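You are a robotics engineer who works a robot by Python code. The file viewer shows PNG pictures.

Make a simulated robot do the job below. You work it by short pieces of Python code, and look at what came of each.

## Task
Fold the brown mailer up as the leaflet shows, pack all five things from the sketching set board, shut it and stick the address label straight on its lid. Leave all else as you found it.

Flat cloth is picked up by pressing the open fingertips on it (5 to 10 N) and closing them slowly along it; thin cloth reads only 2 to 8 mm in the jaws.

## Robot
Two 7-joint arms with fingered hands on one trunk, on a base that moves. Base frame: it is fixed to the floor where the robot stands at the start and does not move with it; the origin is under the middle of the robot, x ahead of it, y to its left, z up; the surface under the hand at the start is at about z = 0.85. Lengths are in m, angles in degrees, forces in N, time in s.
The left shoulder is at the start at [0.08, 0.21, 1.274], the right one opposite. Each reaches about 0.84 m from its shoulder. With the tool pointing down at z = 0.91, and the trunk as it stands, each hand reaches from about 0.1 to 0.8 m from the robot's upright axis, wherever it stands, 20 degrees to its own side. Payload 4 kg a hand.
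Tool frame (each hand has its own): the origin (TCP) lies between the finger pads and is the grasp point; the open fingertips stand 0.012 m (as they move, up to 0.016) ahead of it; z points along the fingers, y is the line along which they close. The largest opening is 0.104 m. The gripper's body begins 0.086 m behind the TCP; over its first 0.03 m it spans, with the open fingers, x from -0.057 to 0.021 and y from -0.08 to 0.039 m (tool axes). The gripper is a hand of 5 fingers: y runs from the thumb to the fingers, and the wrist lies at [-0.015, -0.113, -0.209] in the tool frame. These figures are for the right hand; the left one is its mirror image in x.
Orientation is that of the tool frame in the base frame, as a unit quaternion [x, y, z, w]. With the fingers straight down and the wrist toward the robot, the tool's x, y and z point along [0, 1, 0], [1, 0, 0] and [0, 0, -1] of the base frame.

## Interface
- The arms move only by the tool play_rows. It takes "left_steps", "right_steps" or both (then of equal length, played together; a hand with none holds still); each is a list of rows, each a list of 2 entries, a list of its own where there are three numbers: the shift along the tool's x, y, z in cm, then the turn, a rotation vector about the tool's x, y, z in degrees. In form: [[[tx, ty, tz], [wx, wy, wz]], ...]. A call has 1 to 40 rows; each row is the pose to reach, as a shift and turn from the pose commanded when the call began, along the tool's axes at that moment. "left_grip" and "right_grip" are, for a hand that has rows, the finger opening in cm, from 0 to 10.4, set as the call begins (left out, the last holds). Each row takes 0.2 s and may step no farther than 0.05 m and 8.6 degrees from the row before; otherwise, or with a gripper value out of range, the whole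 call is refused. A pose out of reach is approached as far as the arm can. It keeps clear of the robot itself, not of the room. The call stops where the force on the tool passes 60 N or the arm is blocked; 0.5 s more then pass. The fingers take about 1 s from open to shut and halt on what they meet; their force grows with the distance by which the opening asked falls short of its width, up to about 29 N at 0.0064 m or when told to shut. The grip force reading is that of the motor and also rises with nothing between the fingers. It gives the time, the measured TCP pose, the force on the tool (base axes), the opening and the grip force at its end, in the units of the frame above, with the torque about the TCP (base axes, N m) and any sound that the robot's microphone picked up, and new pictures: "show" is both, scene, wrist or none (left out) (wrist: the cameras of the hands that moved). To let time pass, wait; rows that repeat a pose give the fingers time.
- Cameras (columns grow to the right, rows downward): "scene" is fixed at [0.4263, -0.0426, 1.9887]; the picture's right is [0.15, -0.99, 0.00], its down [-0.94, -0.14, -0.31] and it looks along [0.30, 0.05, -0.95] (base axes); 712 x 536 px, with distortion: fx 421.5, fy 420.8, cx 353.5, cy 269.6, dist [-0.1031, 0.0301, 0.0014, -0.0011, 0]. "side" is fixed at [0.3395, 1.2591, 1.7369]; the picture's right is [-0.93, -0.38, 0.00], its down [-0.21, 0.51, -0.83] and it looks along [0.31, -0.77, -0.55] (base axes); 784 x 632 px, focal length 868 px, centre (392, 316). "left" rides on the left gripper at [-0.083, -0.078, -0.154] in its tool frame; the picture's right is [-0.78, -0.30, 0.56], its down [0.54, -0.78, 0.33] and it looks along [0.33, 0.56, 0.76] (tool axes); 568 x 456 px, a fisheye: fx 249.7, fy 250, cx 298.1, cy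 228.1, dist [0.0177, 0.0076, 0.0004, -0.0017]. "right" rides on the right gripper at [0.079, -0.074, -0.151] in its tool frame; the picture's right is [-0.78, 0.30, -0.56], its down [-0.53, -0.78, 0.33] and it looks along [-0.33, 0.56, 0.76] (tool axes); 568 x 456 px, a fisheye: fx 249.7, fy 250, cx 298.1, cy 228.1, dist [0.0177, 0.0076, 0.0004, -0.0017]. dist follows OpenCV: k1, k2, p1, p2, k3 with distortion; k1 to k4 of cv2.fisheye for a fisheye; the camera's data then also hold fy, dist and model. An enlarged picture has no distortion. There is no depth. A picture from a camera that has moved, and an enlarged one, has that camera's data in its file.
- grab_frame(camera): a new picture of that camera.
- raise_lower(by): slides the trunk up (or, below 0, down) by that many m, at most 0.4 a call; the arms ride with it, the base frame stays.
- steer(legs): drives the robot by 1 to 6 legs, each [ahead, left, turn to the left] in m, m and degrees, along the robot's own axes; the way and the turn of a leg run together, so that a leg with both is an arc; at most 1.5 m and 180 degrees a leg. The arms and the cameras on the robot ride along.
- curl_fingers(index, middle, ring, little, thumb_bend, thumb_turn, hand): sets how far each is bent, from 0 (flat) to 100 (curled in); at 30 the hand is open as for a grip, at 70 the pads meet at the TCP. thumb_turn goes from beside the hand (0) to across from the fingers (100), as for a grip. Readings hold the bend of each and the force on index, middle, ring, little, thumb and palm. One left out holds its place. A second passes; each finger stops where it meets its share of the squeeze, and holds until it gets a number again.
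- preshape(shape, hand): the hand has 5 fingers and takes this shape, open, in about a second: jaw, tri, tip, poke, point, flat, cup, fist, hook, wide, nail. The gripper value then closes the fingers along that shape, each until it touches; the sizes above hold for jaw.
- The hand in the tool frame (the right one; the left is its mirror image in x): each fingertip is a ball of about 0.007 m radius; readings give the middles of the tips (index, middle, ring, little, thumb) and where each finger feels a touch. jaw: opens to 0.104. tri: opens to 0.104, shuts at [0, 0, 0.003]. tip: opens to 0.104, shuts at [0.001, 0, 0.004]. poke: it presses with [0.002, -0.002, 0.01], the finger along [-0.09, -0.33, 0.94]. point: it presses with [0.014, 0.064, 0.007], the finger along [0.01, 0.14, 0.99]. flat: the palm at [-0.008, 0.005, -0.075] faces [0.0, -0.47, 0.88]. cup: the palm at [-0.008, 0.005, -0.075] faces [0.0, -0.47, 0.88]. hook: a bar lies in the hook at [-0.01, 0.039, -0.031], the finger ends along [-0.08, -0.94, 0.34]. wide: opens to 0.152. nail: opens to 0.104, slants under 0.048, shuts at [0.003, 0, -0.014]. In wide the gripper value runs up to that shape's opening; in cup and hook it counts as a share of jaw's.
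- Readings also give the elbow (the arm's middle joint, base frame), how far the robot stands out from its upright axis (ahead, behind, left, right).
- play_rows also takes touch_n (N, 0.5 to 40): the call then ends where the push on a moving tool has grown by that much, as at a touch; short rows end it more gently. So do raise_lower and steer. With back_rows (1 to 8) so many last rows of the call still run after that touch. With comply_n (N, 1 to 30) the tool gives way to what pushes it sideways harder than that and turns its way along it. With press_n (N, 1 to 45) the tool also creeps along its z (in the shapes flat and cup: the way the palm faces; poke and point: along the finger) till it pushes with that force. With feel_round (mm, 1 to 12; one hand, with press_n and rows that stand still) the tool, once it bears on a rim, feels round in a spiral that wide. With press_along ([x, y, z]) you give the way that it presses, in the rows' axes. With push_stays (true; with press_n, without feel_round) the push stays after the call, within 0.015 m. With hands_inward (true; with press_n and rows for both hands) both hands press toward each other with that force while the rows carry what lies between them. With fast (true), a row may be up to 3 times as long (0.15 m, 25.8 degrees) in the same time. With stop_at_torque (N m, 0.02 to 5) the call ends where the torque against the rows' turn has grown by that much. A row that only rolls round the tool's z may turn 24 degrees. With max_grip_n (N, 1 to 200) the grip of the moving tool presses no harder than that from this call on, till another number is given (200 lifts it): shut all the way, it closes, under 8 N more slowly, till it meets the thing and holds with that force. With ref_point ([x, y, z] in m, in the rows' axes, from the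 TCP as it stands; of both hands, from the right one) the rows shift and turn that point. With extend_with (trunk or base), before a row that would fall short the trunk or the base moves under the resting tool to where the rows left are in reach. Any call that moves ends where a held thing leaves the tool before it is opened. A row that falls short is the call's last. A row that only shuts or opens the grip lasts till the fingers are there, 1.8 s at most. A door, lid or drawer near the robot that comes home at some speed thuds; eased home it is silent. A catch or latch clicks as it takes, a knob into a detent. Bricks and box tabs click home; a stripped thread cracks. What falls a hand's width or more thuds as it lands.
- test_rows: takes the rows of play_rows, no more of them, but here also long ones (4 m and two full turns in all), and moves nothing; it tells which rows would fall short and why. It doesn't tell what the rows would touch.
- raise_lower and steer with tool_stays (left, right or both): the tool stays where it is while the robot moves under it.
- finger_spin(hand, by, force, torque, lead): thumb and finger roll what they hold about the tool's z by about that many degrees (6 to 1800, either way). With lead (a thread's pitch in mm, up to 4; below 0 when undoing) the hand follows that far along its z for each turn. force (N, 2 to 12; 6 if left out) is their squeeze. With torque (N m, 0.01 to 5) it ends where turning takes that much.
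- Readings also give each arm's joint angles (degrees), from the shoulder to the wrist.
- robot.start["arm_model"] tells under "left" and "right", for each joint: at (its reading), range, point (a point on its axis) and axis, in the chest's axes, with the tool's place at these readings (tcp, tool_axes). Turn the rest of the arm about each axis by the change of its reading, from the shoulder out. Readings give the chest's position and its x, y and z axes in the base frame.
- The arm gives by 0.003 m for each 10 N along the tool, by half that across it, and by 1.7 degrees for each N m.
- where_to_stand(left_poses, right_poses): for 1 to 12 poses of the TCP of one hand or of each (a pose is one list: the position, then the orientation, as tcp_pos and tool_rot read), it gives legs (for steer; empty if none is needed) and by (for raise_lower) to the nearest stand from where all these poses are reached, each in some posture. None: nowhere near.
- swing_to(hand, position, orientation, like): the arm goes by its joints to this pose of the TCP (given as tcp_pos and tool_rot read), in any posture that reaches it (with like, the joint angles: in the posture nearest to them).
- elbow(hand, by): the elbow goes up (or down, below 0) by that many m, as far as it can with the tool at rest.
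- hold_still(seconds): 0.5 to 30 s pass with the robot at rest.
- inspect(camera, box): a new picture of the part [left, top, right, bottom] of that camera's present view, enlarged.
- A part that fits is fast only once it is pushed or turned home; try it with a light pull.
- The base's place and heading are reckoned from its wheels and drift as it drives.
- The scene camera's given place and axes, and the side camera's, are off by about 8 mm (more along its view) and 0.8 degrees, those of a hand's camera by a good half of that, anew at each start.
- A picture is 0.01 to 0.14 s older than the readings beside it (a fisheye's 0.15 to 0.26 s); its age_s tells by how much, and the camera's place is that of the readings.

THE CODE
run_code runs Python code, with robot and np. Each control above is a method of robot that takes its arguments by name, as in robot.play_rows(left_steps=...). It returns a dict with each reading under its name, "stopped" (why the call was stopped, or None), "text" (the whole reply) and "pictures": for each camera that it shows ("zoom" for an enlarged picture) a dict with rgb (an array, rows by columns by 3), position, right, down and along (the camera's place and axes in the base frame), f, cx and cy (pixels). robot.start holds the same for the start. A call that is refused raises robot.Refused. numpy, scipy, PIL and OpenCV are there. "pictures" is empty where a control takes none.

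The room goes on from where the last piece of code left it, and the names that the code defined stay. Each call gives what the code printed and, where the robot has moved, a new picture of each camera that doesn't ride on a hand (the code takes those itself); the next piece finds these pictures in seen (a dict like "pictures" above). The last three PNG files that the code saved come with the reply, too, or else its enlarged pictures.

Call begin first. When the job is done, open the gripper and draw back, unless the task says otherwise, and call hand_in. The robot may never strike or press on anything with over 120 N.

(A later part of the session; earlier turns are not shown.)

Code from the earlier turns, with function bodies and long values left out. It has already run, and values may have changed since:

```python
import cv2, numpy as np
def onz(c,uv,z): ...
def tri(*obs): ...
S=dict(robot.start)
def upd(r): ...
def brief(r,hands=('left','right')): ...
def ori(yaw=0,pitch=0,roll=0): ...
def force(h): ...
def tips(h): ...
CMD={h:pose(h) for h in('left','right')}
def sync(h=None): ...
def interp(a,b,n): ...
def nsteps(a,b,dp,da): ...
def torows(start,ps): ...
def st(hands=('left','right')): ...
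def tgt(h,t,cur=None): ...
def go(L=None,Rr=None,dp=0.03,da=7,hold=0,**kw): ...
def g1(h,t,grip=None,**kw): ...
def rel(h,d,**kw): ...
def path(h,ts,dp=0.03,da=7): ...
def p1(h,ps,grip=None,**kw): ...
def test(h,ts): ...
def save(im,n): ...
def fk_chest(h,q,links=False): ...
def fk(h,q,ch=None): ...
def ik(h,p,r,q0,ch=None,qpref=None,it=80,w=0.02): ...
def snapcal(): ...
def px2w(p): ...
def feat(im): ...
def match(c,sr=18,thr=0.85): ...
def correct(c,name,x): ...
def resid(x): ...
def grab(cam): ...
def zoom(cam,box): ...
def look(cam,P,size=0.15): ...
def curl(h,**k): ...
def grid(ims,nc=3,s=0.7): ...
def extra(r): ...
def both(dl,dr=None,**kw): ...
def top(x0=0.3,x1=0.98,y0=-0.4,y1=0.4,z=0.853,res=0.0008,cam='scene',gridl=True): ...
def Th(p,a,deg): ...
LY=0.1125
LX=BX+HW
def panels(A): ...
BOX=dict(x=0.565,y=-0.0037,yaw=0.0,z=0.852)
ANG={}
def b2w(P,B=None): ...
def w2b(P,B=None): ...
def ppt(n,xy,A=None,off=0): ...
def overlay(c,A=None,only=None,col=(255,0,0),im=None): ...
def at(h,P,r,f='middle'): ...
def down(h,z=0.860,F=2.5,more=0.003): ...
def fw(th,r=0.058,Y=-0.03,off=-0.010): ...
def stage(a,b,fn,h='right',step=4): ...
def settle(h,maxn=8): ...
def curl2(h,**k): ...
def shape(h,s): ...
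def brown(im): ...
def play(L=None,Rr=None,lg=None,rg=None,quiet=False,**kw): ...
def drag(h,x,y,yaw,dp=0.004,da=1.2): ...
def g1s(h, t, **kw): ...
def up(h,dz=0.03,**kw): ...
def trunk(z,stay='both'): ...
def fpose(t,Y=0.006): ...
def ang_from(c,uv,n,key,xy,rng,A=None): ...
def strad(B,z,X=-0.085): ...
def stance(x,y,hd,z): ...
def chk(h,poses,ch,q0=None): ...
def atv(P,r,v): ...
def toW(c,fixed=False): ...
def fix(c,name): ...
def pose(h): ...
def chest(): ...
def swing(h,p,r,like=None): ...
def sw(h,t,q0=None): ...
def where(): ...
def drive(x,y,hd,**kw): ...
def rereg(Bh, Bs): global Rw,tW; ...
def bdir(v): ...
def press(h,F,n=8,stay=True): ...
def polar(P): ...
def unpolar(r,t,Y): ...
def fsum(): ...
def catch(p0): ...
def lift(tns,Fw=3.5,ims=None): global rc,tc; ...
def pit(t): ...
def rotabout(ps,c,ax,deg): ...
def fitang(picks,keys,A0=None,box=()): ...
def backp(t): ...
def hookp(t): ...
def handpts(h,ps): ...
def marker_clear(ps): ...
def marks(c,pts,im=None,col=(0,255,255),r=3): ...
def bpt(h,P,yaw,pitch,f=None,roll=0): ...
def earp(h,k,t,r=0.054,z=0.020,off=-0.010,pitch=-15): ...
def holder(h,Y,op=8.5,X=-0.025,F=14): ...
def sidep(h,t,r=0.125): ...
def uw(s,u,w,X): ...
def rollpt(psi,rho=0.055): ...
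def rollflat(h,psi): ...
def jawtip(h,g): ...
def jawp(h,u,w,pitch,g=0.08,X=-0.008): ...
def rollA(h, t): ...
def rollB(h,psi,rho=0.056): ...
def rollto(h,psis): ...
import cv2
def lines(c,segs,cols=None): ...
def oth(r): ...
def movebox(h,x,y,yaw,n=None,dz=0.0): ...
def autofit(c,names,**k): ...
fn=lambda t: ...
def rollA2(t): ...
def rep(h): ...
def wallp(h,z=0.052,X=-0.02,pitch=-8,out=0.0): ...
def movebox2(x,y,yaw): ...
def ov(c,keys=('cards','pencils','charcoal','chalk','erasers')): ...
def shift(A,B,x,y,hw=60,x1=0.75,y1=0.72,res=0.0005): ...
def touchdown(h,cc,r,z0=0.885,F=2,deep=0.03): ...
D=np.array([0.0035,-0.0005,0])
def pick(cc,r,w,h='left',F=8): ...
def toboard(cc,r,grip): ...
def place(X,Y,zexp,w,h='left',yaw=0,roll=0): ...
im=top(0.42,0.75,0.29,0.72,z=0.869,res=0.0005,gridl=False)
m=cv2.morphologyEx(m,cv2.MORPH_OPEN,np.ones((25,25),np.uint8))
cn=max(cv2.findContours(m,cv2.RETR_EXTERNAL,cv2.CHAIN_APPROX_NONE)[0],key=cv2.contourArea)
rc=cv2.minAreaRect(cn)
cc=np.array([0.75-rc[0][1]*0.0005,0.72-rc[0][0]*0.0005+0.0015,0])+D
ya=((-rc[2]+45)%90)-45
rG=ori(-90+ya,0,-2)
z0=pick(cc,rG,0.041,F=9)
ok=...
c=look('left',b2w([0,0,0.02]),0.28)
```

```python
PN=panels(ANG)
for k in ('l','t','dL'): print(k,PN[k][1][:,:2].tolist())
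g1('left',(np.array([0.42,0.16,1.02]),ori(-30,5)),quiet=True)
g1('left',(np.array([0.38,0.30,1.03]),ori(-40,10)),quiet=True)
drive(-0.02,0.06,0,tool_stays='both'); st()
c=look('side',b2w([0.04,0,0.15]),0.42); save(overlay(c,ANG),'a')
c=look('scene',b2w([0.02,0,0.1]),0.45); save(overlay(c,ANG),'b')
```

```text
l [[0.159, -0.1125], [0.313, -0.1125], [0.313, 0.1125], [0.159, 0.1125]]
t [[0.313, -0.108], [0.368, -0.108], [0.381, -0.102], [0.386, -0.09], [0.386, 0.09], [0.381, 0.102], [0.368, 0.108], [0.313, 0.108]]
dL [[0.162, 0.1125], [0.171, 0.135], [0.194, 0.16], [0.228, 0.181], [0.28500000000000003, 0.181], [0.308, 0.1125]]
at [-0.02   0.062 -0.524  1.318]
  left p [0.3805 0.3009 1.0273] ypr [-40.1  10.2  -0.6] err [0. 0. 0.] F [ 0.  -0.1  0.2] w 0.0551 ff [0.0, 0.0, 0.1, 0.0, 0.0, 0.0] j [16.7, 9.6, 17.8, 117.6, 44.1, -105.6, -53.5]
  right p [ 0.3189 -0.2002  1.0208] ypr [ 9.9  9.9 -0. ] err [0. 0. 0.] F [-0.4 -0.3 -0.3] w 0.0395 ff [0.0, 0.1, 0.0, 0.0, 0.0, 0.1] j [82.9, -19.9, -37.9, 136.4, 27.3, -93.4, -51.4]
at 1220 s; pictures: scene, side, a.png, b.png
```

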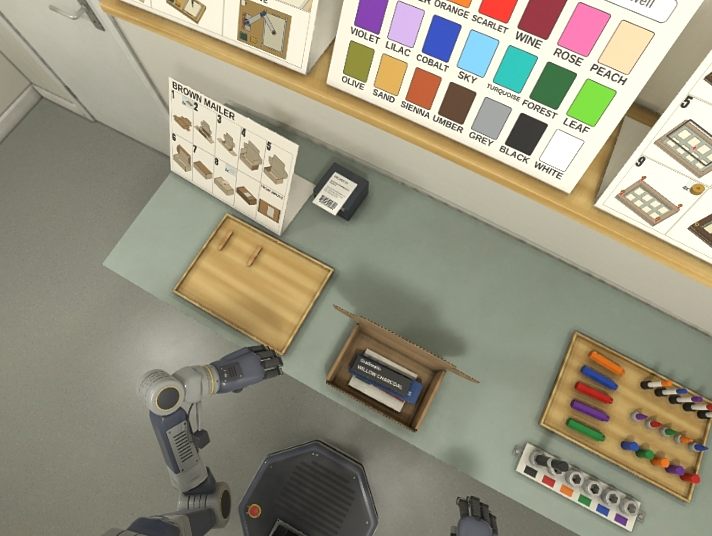

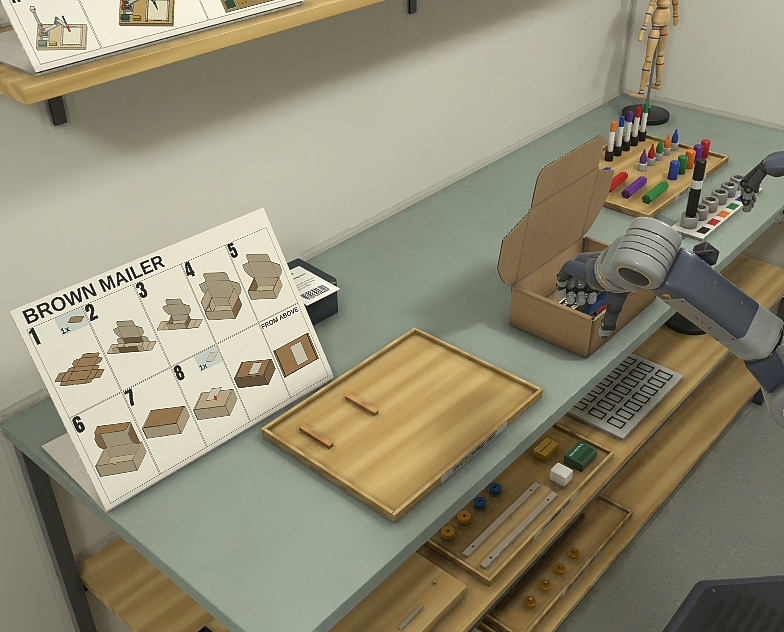

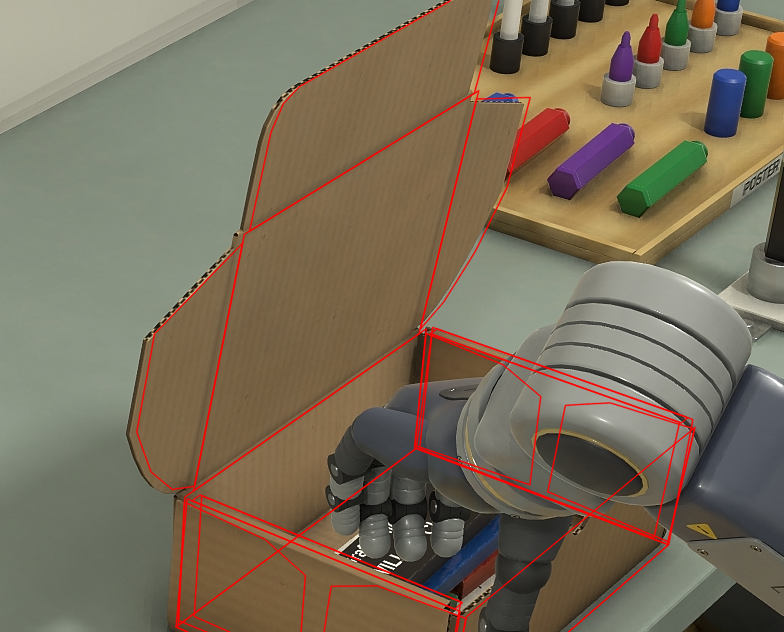

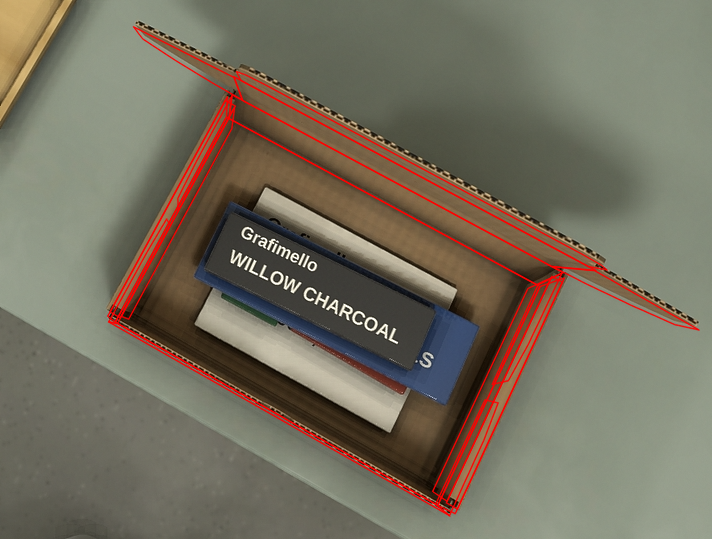

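```python
ANG.update(l=7,t=1,dL=0,dR=0); BOX['x']=0.5165
PT={'left':np.array([-0.0138,0.0627,0.0004]),'right':np.array([0.0138,0.0627,0.0004])}
def ldef(d): return 16*min(1,max(d,0)/28)*np.cos(np.radians(d))*(1 if d<90 else 0.7)
def dustp(h,d,l0=None,r=0.052,s_=0.085,off=-0.0095):
    s=1 if h=='left' else -1; n='dL' if s>0 else 'dR'
    A=dict(ANG); A['l']=(ANG['l'] if l0 is None else l0)+ldef(d); A[n]=d
    P=ppt(n,(LX+s_,s*(LY+r)),A,off)
    return at(h,P,ori(BOX['yaw']-s*np.interp(d,[0,60,133],[85,75,58]),25),PT[h])
def holdp(h,z): 
    s=1 if h=='left' else -1
    return (b2w([0.002,s*0.015+0.005,z]),ori(BOX['yaw']-s*50,0))
for stn in ((-0.02,0.06,0,1.32),(-0.02,0.06,0,1.38),(0.03,0.06,0,1.36)):
    ch=stance(*stn); print(stn)
    for h in ('left','right'):
        o=chk(h,[dustp(h,d) for d in (-15,0,45,90,133)],ch,[36,60,-70,60,80,-70,-60]); print('  ',h,[(int(a[0]),int(a[1])) for a in o],o[0][2],o[0][3])
        o=chk(h,[holdp(h,0.13),holdp(h,0.055)],ch,[36,50,-70,70,70,-70,-30]); print('   hold',[(int(a[0]),int(a[1])) for a in o],o[-1][2])
print([marker_clear([dustp('right',d)]) for d in (-15,0,45,90,133)])
print([np.round(w2b(dustp('left',d)[0]+dustp('left',d)[1].apply(PT['left'])),3) for d in (-15,0,30,60,90,133)])
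```

```text
(-0.02, 0.06, 0, 1.32)
   left [(130, 1), (95, 1), (0, 30), (0, 41), (0, 53)] [  12.   80.  -44.    3.  104.  -97. -124.] [0.34 0.34 1.26]
   hold [(0, 53), (0, 62)] [ 26.  45. -73.  73.  50. -53. -13.]
   right [(131, 1), (96, 1), (0, 30), (0, 41), (0, 53)] [  12.   80.  -44.    3.  104.  -97. -124.] [ 0.34 -0.22  1.26]
   hold [(0, 53), (0, 62)] [ 24.  45. -73.  72.  50. -53. -11.]
(-0.02, 0.06, 0, 1.38)
   left [(191, 1), (163, 1), (0, 29), (0, 42), (0, 54)] [   8.   78.  -44.    3.  105.  -96. -135.] [0.34 0.32 1.31]
   hold [(0, 60), (0, 62)] [ 23.  40. -71.  64.  50. -46. -20.]
   right [(191, 1), (164, 1), (0, 29), (0, 42), (0, 54)] [   8.   78.  -44.    3.  105.  -96. -135.] [ 0.34 -0.2   1.31]
   hold [(0, 60), (0, 61)] [ 21.  40. -71.  63.  49. -45. -18.]
(0.03, 0.06, 0, 1.36)
   left [(0, 4), (0, 15), (0, 32), (0, 41), (0, 47)] [  23.   65.  -43.    6.  100.  -92. -114.] [0.35 0.39 1.22]
   hold [(0, 54), (0, 63)] [ 33.  34. -77.  79.  41. -52. -13.]
   right [(0, 3), (0, 14), (0, 32), (0, 41), (0, 47)] [  23.   66.  -43.    5.  100.  -92. -115.] [ 0.35 -0.27  1.22]
   hold [(0, 54), (0, 64)] [ 31.  34. -77.  78.  40. -51. -11.]
[np.float64(0.093), np.float64(0.089), np.float64(0.054), np.float64(0.082), np.float64(0.124)]
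[array([0.098, 0.16 , 0.166]), array([0.085, 0.164, 0.164]), array([0.038, 0.162, 0.154]), array([0.024, 0.147, 0.153]), array([0.024, 0.122, 0.159]), array([0.042, 0.084, 0.166])]
at 1220 s; pictures: none, as the robot has not moved
```

```python
shape('right','tri'); g1('right',CMD['right'],grip=1.0,hold=5,quiet=True)
shape('left','point')
g1('right',(np.array([0.40,-0.08,1.03]),ori(45,0)),quiet=True)
g1('left',(np.array([0.45,0.36,1.05]),ori(-60,20)),quiet=True)
drive(0.06,0.06,0,tool_stays='both'); trunk(1.34)
p,r=holdp('right',0.14); q=chk('right',[(p,r)],None,[36,50,-70,70,70,-70,-30])[0]; print(q); swing('right',p,r,q[2])
g1('right',holdp('right',0.065),dp=0.012,quiet=True)
rel('right',[0,0,-0.02],dp=0.002,touch_n=3,quiet=True); press('right',14); print(w2b(tips('right')))
a=dustp('left',-18); pre=(a[0]+[0,0.06,0.02],a[1])
pre0=(pre[0]+[-0.08,0,0.02],pre[1])
o=chk('left',[pre0,pre,a],None,[36,60,-70,60,80,-70,-60]); print(o)
```

```text
right [30.0, 30.0, 95.0, 96.0, 30.0, 97.0] [[0.0088, 0.058, 0.0032], [-0.0095, 0.0596, 0.0035], [-0.0242, -0.0066, -0.0562], [-0.0357, -0.0081, -0.0627], [0.0, -0.0595, 0.002]]
left [28.0, 100.0, 100.0, 100.0, 99.0, 87.0] [[-0.0143, 0.0625, 0.0], [0.0102, -0.007, -0.0574], [0.0243, -0.0098, -0.0621], [0.0374, -0.0098, -0.0666], [-0.0182, 0.0303, -0.0262]]
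at [ 0.06   0.059 -0.573  1.319]
chest [0.0758, 0.0346, 1.3382]
(np.float64(0.0), np.float64(49.0), array([ 34.,  44., -79.,  97.,  42., -66.,   3.]), array([ 0.29, -0.28,  1.12]))
  right p [0.5179 0.0504 0.9921] ypr [49.9 -0.1  0.1] err [-0.6  0.4  0.1] F [-1.1  0.1  0.3] w 0.0099 ff [0.0, 0.0, 0.0, 0.0, 0.0, 0.1] j [33.8, 41.6, -77.2, 98.3, 40.9, -67.6, 1.7]
  >> stopped in row 7 (right hand): the force on the tool changed by as much as was asked; the commanded pose now lies on the row's line, as far along as the tool got
  right p [0.5182 0.0497 0.9061] ypr [49.9  0.1  0.2] err [0. 0. 0.] F [-0.8 -0.5 10. ] w 0.0087 ff [4.8, 0.0, 0.1, 0.0, 5.7, 0.1] j [36.9, 33.6, -83.3, 87.8, 36.6, -54.7, -5.2]
[[ 0.0007  0.0004  0.0521]
 [ 0.0149 -0.0095  0.0515]
 [ 0.0168 -0.0318  0.1137]
 [ 0.0236 -0.0398  0.1196]
 [-0.0015 -0.0138  0.053 ]]
[(np.float64(0.0), np.float64(23.0), array([ 61.,  58., -70.,  56., 115., -92., -94.]), array([0.24, 0.5 , 1.18])), (np.float64(0.0), np.float64(18.0), array([  38.,   65.,  -56.,   21.,  110.,  -97., -108.]), array([0.34, 0.44, 1.2 ])), (np.float64(0.0), np.float64(25.0), array([  37.,   58.,  -55.,   32.,  107.,  -90., -101.]), array([0.33, 0.43, 1.17]))]
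at 1243 s; pictures: scene, side
```

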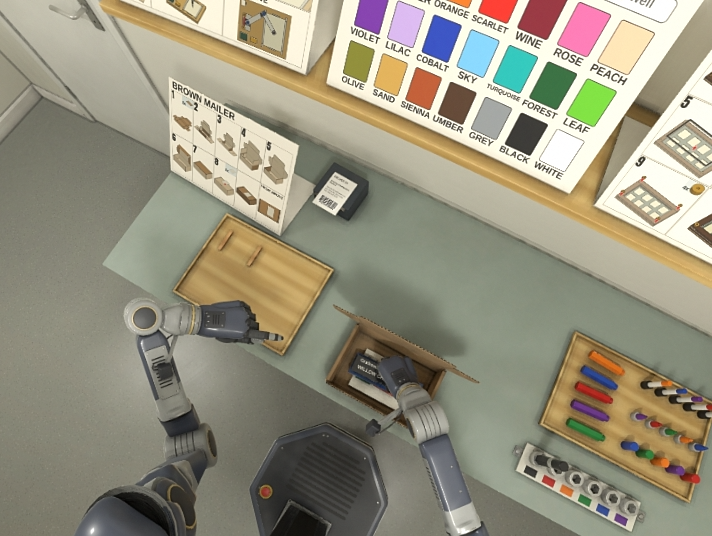

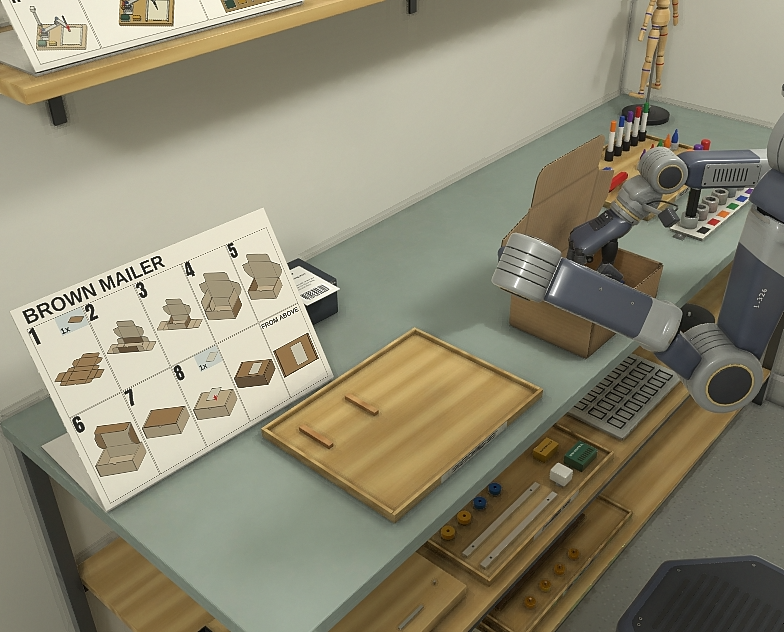

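```python
swing('left',pre0[0],pre0[1],o[0][2])
g1('left',pre,dp=0.015,quiet=True); g1('left',a,dp=0.01,touch_n=3)
fn=lambda d: dustp('left',d)
stage(-18,0,fn,'left',step=4); stage(0,30,fn,'left',step=2.5)
c=look('scene',b2w([0.03,0.08,0.15]),0.3); save(overlay(c,dict(ANG,l=ANG['l']+ldef(30),dL=30)),'a')
stage(30,60,fn,'left',step=3); stage(60,90,fn,'left',step=3)
c=look('scene',b2w([0.03,0.08,0.15]),0.3); save(overlay(c,dict(ANG,dL=90)),'b')
c=look('right',b2w([0.04,0.11,0.15]),0.25); save(overlay(c,dict(ANG,dL=90)),'c')
```

```text
left p [0.545  0.3358 1.0312] ypr [-85.   25.3  -0. ] err [-0.7 -1.2 -0.5] F [-0.6 -0.3  0.4] w 0.0 ff [0.0, 0.1, 0.1, 0.0, 0.1, 0.0] j [60.9, 55.4, -64.6, 57.4, 110.0, -94.9, -93.2]
  left p [0.6263 0.2758 0.993 ] ypr [-85.   25.1   0.1] err [ 0.7 -1.2  1.3] F [-0.1 -0.4  0. ] w 0.0 ff [0.0, 0.0, 0.0, 0.1, 0.0, 0.1] j [39.5, 59.2, -61.2, 34.6, 112.0, -87.9, -101.2]
0 F [-0.   0.9  0.3] ff [0.2, 0.0, 0.0, 0.0, 0.1, 0.0] other [ 0.1  0.1 15. ] err [-0.1 -1.6 -1.7]
30 F [ 2.9 -0.6  1.8] ff [3.2, 0.0, 0.0, 0.0, 0.0, 0.0] other [-1.5 -0.5 15.1] err [ 1.8 -0.4  1.2]
  >> heard: click, click
60 F [ 2.4  3.6 -0.8] ff [3.6, 0.0, 0.1, 0.1, 0.1, 0.0] other [-0.1 -0.3 13.4] err [ 1.2  2.8 -1.5]
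90 F [-0.   2.5 -0.1] ff [2.1, 0.0, 0.1, 0.0, 0.0, 0.1] other [-0.2 -0.5 14.5] err [-0.2 -0.5 -0.9]
at 1261 s; pictures: scene, side, a.png, b.png, c.png
```

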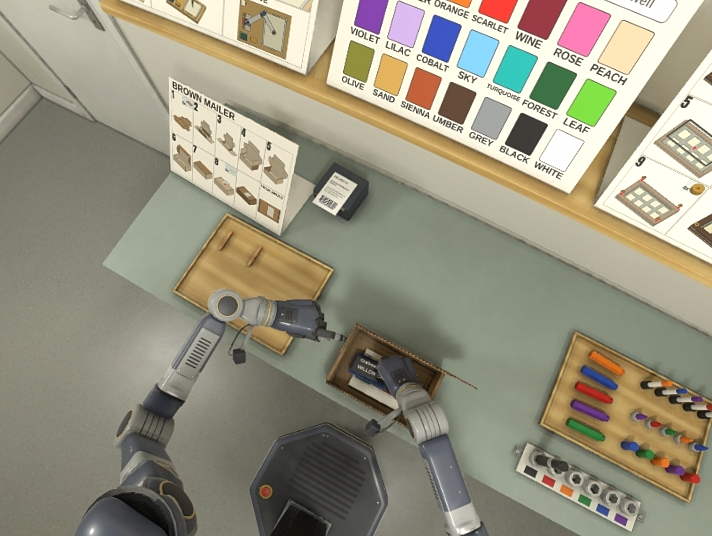

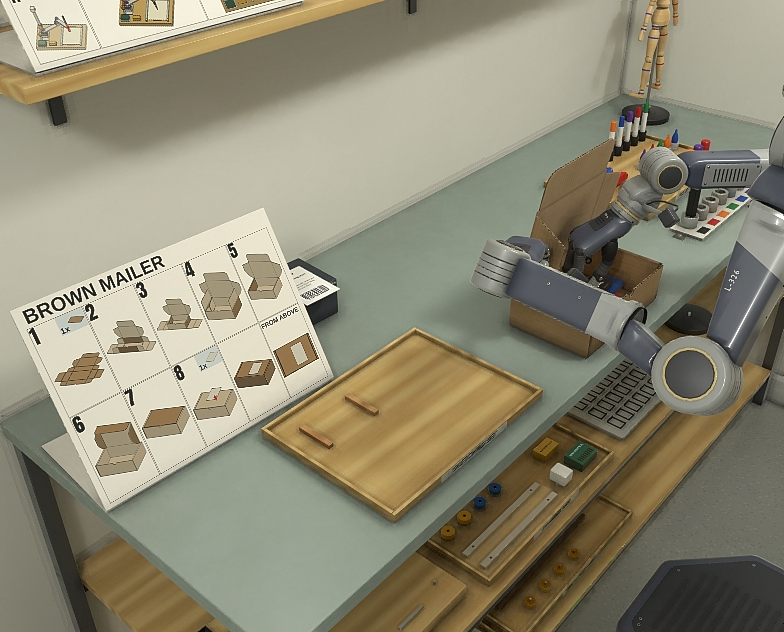

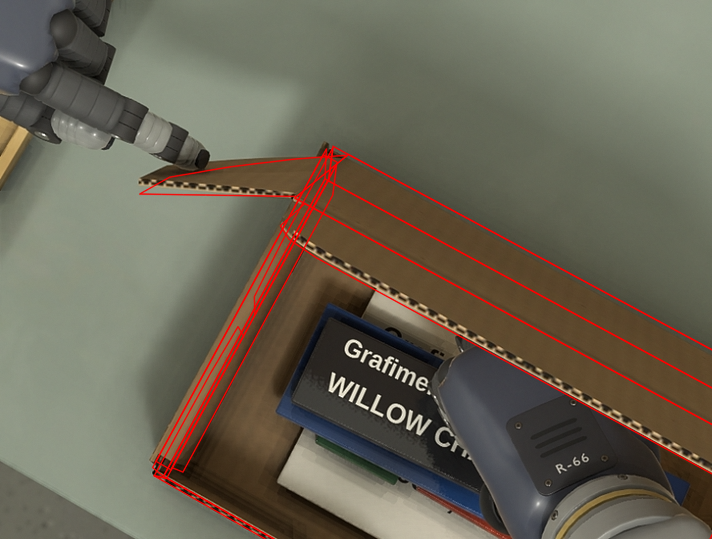

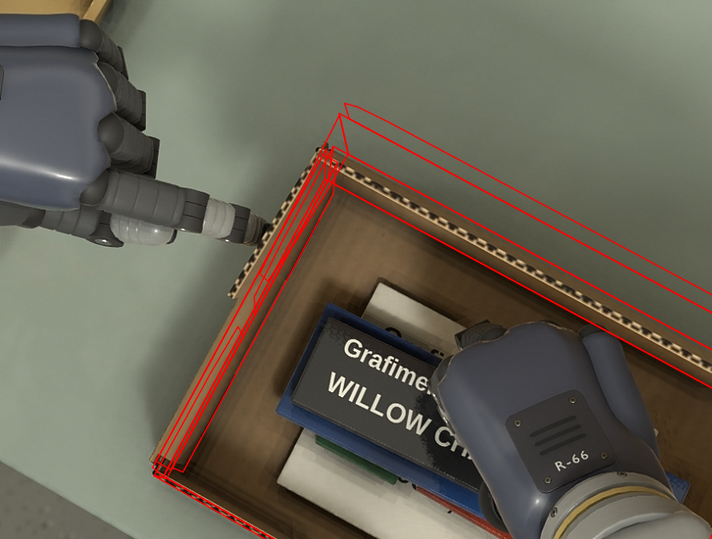

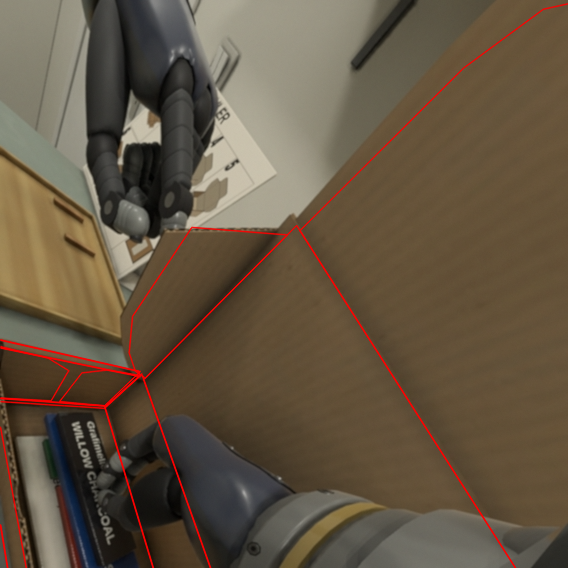

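```python
fn=lambda d: dustp('left',d,l0=np.interp(d,[90,110],[7,13]))
stage(90,115,fn,'left',step=3); stage(115,134,fn,'left',step=3)
c=look('scene',b2w([0.03,0.08,0.15]),0.3); save(overlay(c,dict(ANG,l=13+ldef(134),dL=134)),'a')
fn=lambda d: dustp('left',d,l0=13)
stage(134,75,fn,'left',step=5)
rel('left',[-0.01,0.04,0.0],dp=0.01,quiet=True)
c=look('scene',b2w([0.03,0.08,0.15]),0.3); save(overlay(c,dict(ANG,l=13,dL=90)),'b')
c=look('right',b2w([0.0,0.115,0.02]),0.2); save(c,'c')
```

```text
115 F [-0.7  2.   0.3] ff [2.6, 0.1, 0.1, 0.0, 0.0, 0.1] other [-0.7  0.1 14.5] err [0.4 0.2 0.7]
134 F [-0.8  3.4  0.7] ff [3.0, 0.0, 0.0, 0.0, 0.0, 0.0] other [-0.7 -1.1 13. ] err [-0.5  0.2 -0. ]
75 F [0.2 0.5 0.3] ff [0.1, 0.1, 0.0, 0.1, 0.0, 0.0] other [-0.9 -0.3 14.4] err [-0.8  0.   0.2]
at 1271 s; pictures: scene, side, a.png, b.png, c.png
```

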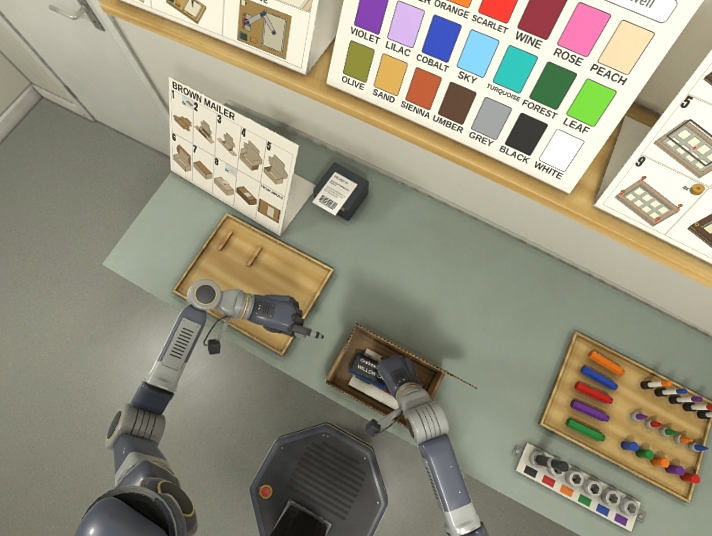

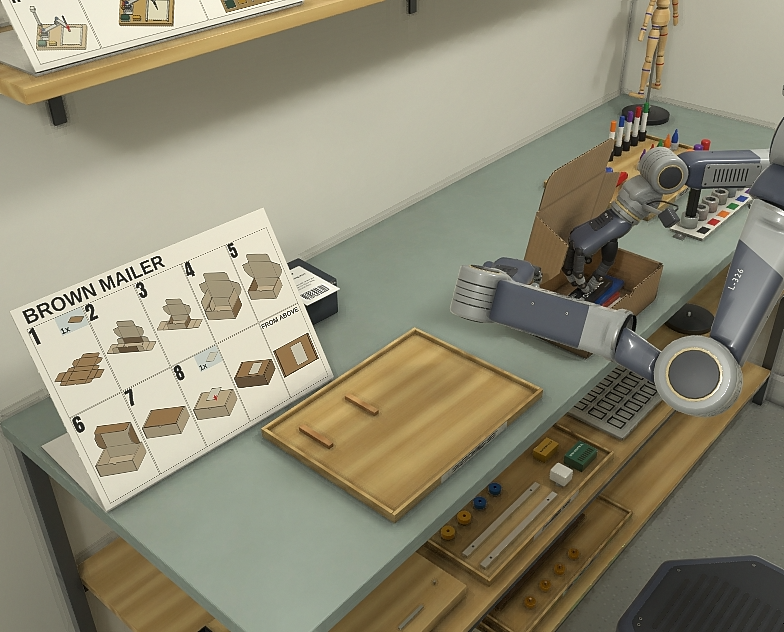

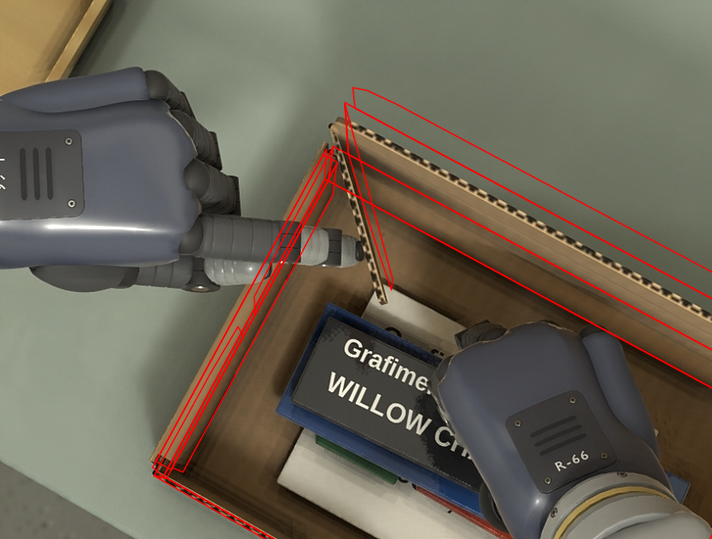

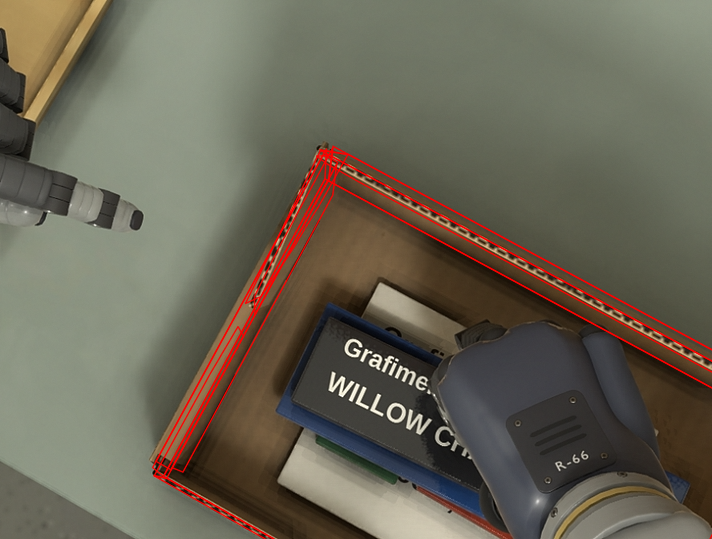

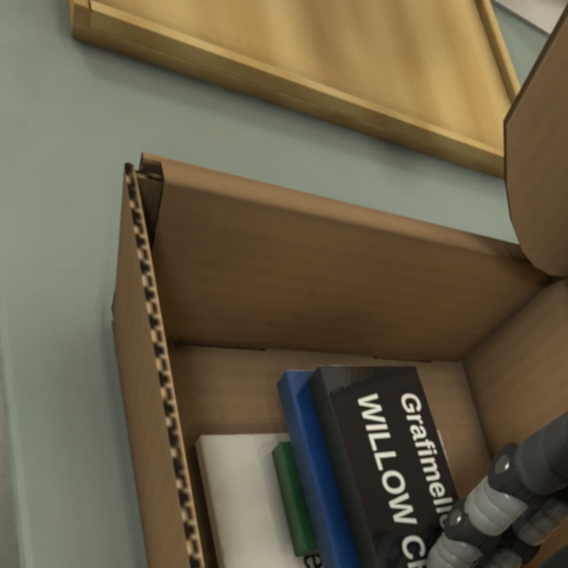

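```python
ANG.update(l=14,dL=93)
up('right',0.012,dp=0.003); up('right',0.05)
g1('right',(np.array([0.44,0.0,1.0]),ori(50,0)),dp=0.015,quiet=True)
g1('right',(np.array([0.44,-0.15,1.07]),ori(65,15)),quiet=True)
shape('right','point')
rel('left',[-0.10,0,0.0],quiet=True)
shape('left','tri'); g1('left',CMD['left'],grip=1.0,hold=5,quiet=True)
def holdp(h,z,X=0.002):
    s=1 if h=='left' else -1
    return (b2w([X,0.003,z]),ori(BOX['yaw']-s*25,0))
g1('left',(np.array([0.41,0.15,1.01]),ori(-40,5)),quiet=True)
g1('left',holdp('left',0.125,-0.05),quiet=True); g1('left',holdp('left',0.10),dp=0.01,quiet=True)
g1('left',holdp('left',0.065),dp=0.012,quiet=True)
rel('left',[0,0,-0.02],dp=0.002,touch_n=3,quiet=True); press('left',14); print(w2b(tips('left')))
a=dustp('right',-18); pre=(a[0]+[0,-0.06,0.02],a[1]); pre0=(pre[0]+[-0.08,0,0.04],pre[1])
o=chk('right',[pre0,pre,a],None,[36,60,-70,60,80,-70,-60]); print(o); print([marker_clear([p]) for p in (pre0,pre,a,dustp('right',45))]); st()
```

```text
!! resync right [-0.5  1.6 -7.7] 0.2
right [29.0, 100.0, 100.0, 100.0, 98.0, 87.0] [[0.0136, 0.0631, -0.0006], [-0.0109, -0.007, -0.0566], [-0.0254, -0.0105, -0.0637], [-0.037, -0.0098, -0.0667], [0.0182, 0.0298, -0.0275]]
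left [32.0, 30.0, 95.0, 96.0, 32.0, 97.0] [[-0.0088, 0.0572, 0.0022], [0.0076, 0.0592, 0.0048], [0.0247, -0.0069, -0.0546], [0.0367, -0.0089, -0.0619], [0.0006, -0.0598, 0.0019]]
  >> stopped in row 7 (left hand): the force on the tool changed by as much as was asked; the commanded pose now lies on the row's line, as far along as the tool got
  left p [0.519  0.0612 0.9079] ypr [-24.7   0.    0.1] err [0. 0. 0.] F [-1.   1.3 12.4] w 0.0099 ff [2.0, 0.0, 0.1, 0.1, 11.4, 0.1] j [92.2, -40.4, -83.9, 92.5, -17.5, -57.7, -39.6]
[[ 0.0095 -0.0124  0.0517]
 [ 0.0176  0.004   0.051 ]
 [ 0.0065  0.0265  0.1105]
 [ 0.0103  0.0371  0.1176]
 [-0.0099  0.0065  0.053 ]]
[(np.float64(0.0), np.float64(23.0), array([ 62.,  59., -70.,  62., 116., -92., -90.]), array([ 0.23, -0.39,  1.18])), (np.float64(0.0), np.float64(20.0), array([  40.,   63.,  -59.,   28.,  111.,  -95., -104.]), array([ 0.32, -0.34,  1.2 ])), (np.float64(0.0), np.float64(27.0), array([ 38.,  57., -57.,  37., 107., -88., -99.]), array([ 0.32, -0.32,  1.17]))]
[np.float64(0.109), np.float64(0.084), np.float64(0.095), np.float64(0.048)]
  left p [0.519  0.0612 0.9079] ypr [-24.7   0.    0.1] err [0. 0. 0.] F [-1.   1.3 12.4] w 0.0099 ff [2.0, 0.0, 0.1, 0.1, 11.4, 0.1] j [92.2, -40.4, -83.9, 92.5, -17.5, -57.7, -39.6]
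  right p [ 0.4396 -0.153   1.0694] ypr [64.9 15.  -0. ] err [-0.4 -3.  -0.6] F [ 0.4  0.4 -0.5] w 0.0 ff [0.1, 0.0, 0.1, 0.0, 0.0, 0.0] j [90.6, 45.5, -82.0, 110.8, 90.6, -78.4, -52.9]
at 1300 s; pictures: scene, side
```

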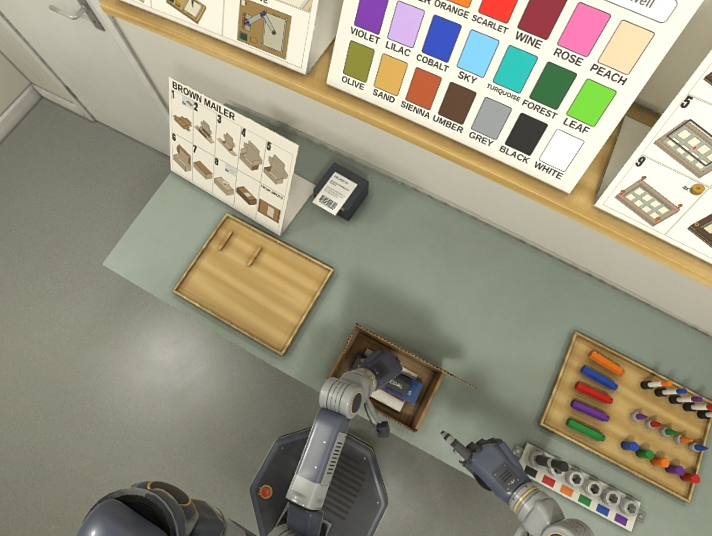

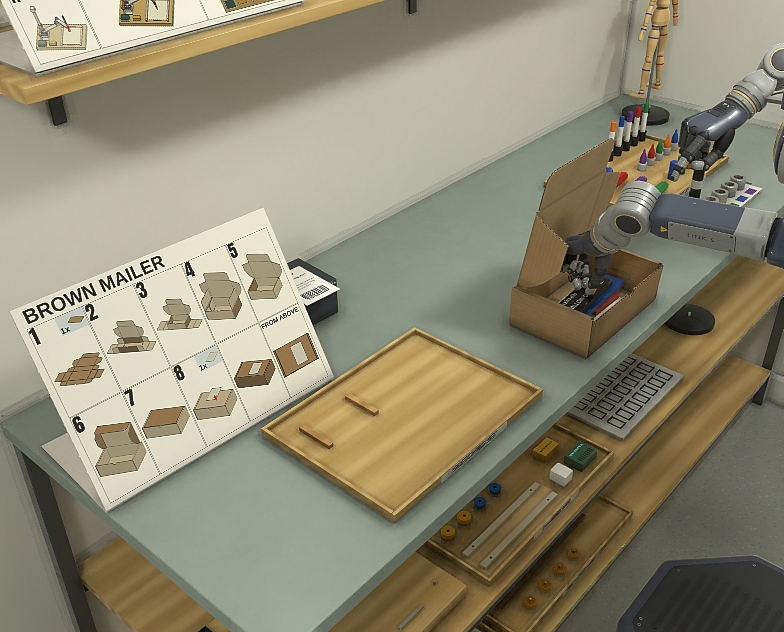

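```python
def dustp(h,d,l0=None,r=0.052,s_=0.085,off=-0.0095,pitch=19):
    s=1 if h=='left' else -1; n='dL' if s>0 else 'dR'
    A=dict(ANG); A['l']=(ANG['l'] if l0 is None else l0)+ldef(d); A[n]=d
    P=ppt(n,(LX+s_,s*(LY+r)),A,off)
    return at(h,P,ori(BOX['yaw']-s*np.interp(d,[0,60,133],[85,75,58]),pitch),PT[h])
def forearm_clear():
    q,e1,e2,pts=ik('right',*pose('right'),S['right_joint angles'],it=2)
    seg=np.linspace(pts[3],pts[5],20); return round(min(np.linalg.norm(p-[0.5204,-0.3688,1.01]) for p in seg)-0.06,3)
a=dustp('right',-18); pre=(a[0]+[0,-0.06,0.02],a[1]); pre0=(pre[0]+[-0.08,0,0.04],pre[1])
print([marker_clear([dustp('right',d)]) for d in (0,20,30,45,60,90)])
g1('right',pre0,dp=0.02); print(forearm_clear())
g1('right',pre,dp=0.015,quiet=True); g1('right',a,dp=0.01,touch_n=3); print(forearm_clear())
fn=lambda d: dustp('right',d,l0=12)
stage(-18,0,fn,'right',step=4); stage(0,30,fn,'right',step=2.5); print(forearm_clear())
c=look('scene',b2w([0.03,-0.08,0.15]),0.3); save(overlay(c,dict(ANG,l=12+ldef(30),dR=30)),'a')
stage(30,60,fn,'right',step=3); stage(60,90,fn,'right',step=3)
c=look('scene',b2w([0.03,-0.08,0.15]),0.3); save(overlay(c,dict(ANG,dR=90)),'b')
```

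```text
[np.float64(0.109), np.float64(0.085), np.float64(0.076), np.float64(0.075), np.float64(0.08), np.float64(0.104)]
  right p [ 0.536  -0.2218  1.0591] ypr [84.9 19.2 -0. ] err [ 1.3 -2.4 -0.2] F [-0.4  0.3  1. ] w 0.0 ff [0.1, 0.0, 0.1, 0.1, 0.0, 0.0] j [62.4, 59.5, -67.9, 66.2, 109.3, -92.6, -85.3]
0.148
  right p [ 0.6161 -0.1613  0.999 ] ypr [84.7 19.1  0.1] err [ 1.4 -1.9 -0.3] F [-0.5  0.8 -0.1] w 0.0 ff [0.1, 0.0, 0.0, 0.1, 0.1, 0.0] j [41.6, 60.2, -66.5, 43.6, 109.7, -84.0, -94.3]
0.1
0 F [-0.4  0.4  0.1] ff [0.1, 0.0, 0.1, 0.1, 0.1, 0.0] other [-0.6 -0.1 14.7] err [ 0.  -1.  -1.2]
30 F [ 2.5 -1.4  0.5] ff [3.1, 0.1, 0.0, 0.1, 0.0, 0.0] other [-0.1 -0.  15.2] err [ 1.5 -1.5 -0.5]
0.074
60 F [ 4.7 -6.9  2.8] ff [8.3, 0.0, 0.1, 0.1, 0.0, 0.0] other [-3.9  0.8 14.1] err [ 2.3 -5.4  0.5]
90 F [ 5.1 -7.   1.6] ff [7.6, 0.0, 0.0, 0.0, 0.0, 0.0] other [-4.3  3.4 14.6] err [ 2.8 -6.2  0.6]
at 1317 s; pictures: scene, side, a.png, b.png
```

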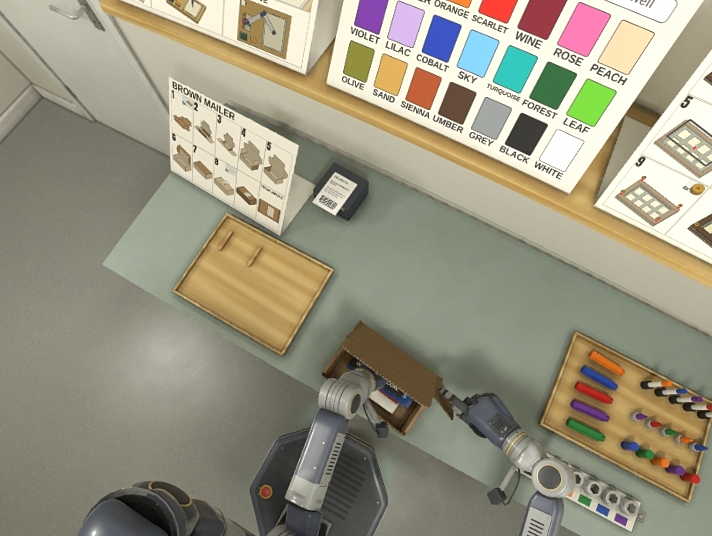

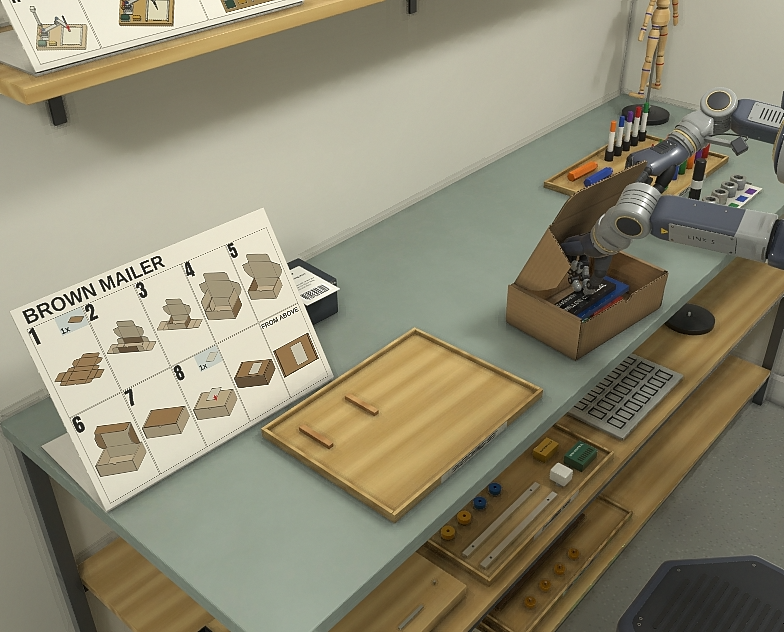

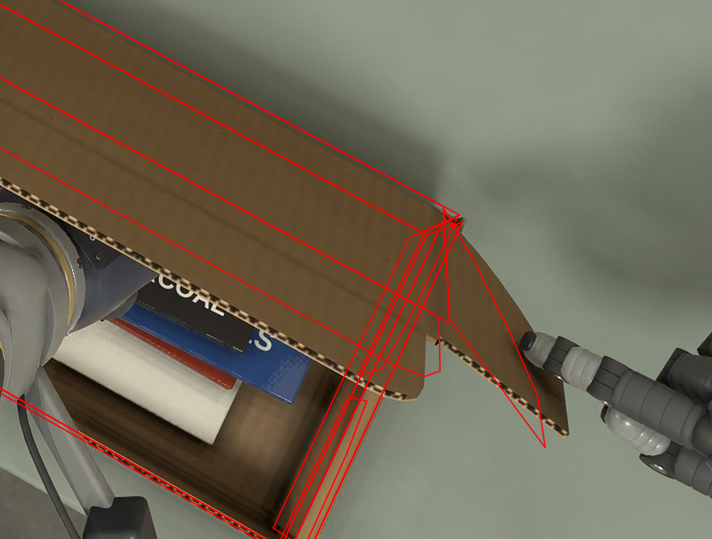

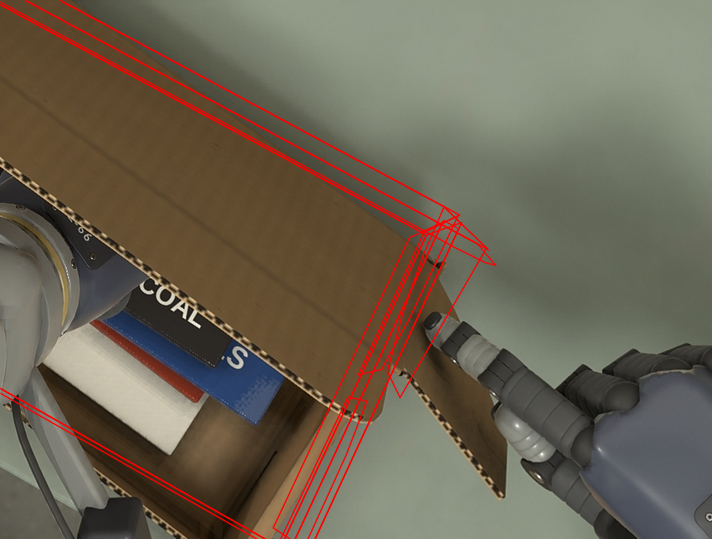

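```python
g1s('right',CMD['right'][0]+[0.012,-0.025,0.008],dp=0.004,hold=1)
g1s('right',CMD['right'][0]+[0.01,-0.03,0.05],dp=0.008,hold=1)
st(('left',))
cA=look('scene',b2w([0.0,0.0,0.1]),0.45); save(overlay(cA,dict(ANG,dR=10),only=None) if False else cA['rgb'],'a')
cB=look('side',b2w([0.0,0.0,0.12]),0.42); save(cB,'b')
c=look('right',b2w([0.03,-0.11,0.1]),0.25); save(c,'c')
```

```text
right p [ 0.5347 -0.1488  0.9924] ypr [68.2 19.1 -0. ] err [-1.2 -1.6 -1.2] F [-0.1  0.2 -0.5] w 0.096 ff [0.1, 0.0, 0.0, 0.0, 0.0, 0.0] j [69.7, 43.9, -76.3, 82.0, 94.5, -70.7, -71.6]
  right p [ 0.5463 -0.1793  1.0435] ypr [67.9 19.1  0. ] err [ 0.5 -2.  -0.1] F [ 1.  -0.4  0.2] w 0.096 ff [0.0, 0.1, 0.0, 0.1, 0.1, 0.1] j [68.5, 51.0, -71.5, 81.6, 99.4, -75.2, -68.5]
  left p [0.5191 0.0644 0.9064] ypr [-24.7   0.3   0. ] err [ 0.1  3.2 -1.5] F [-0.3  1.7 13.9] w 0.0098 ff [3.7, 1.6, 0.0, 0.0, 8.9, 0.1] j [91.9, -40.1, -83.7, 92.5, -17.2, -57.3, -39.6]
at 1321 s; pictures: scene, side, a.png, b.png, c.png
```

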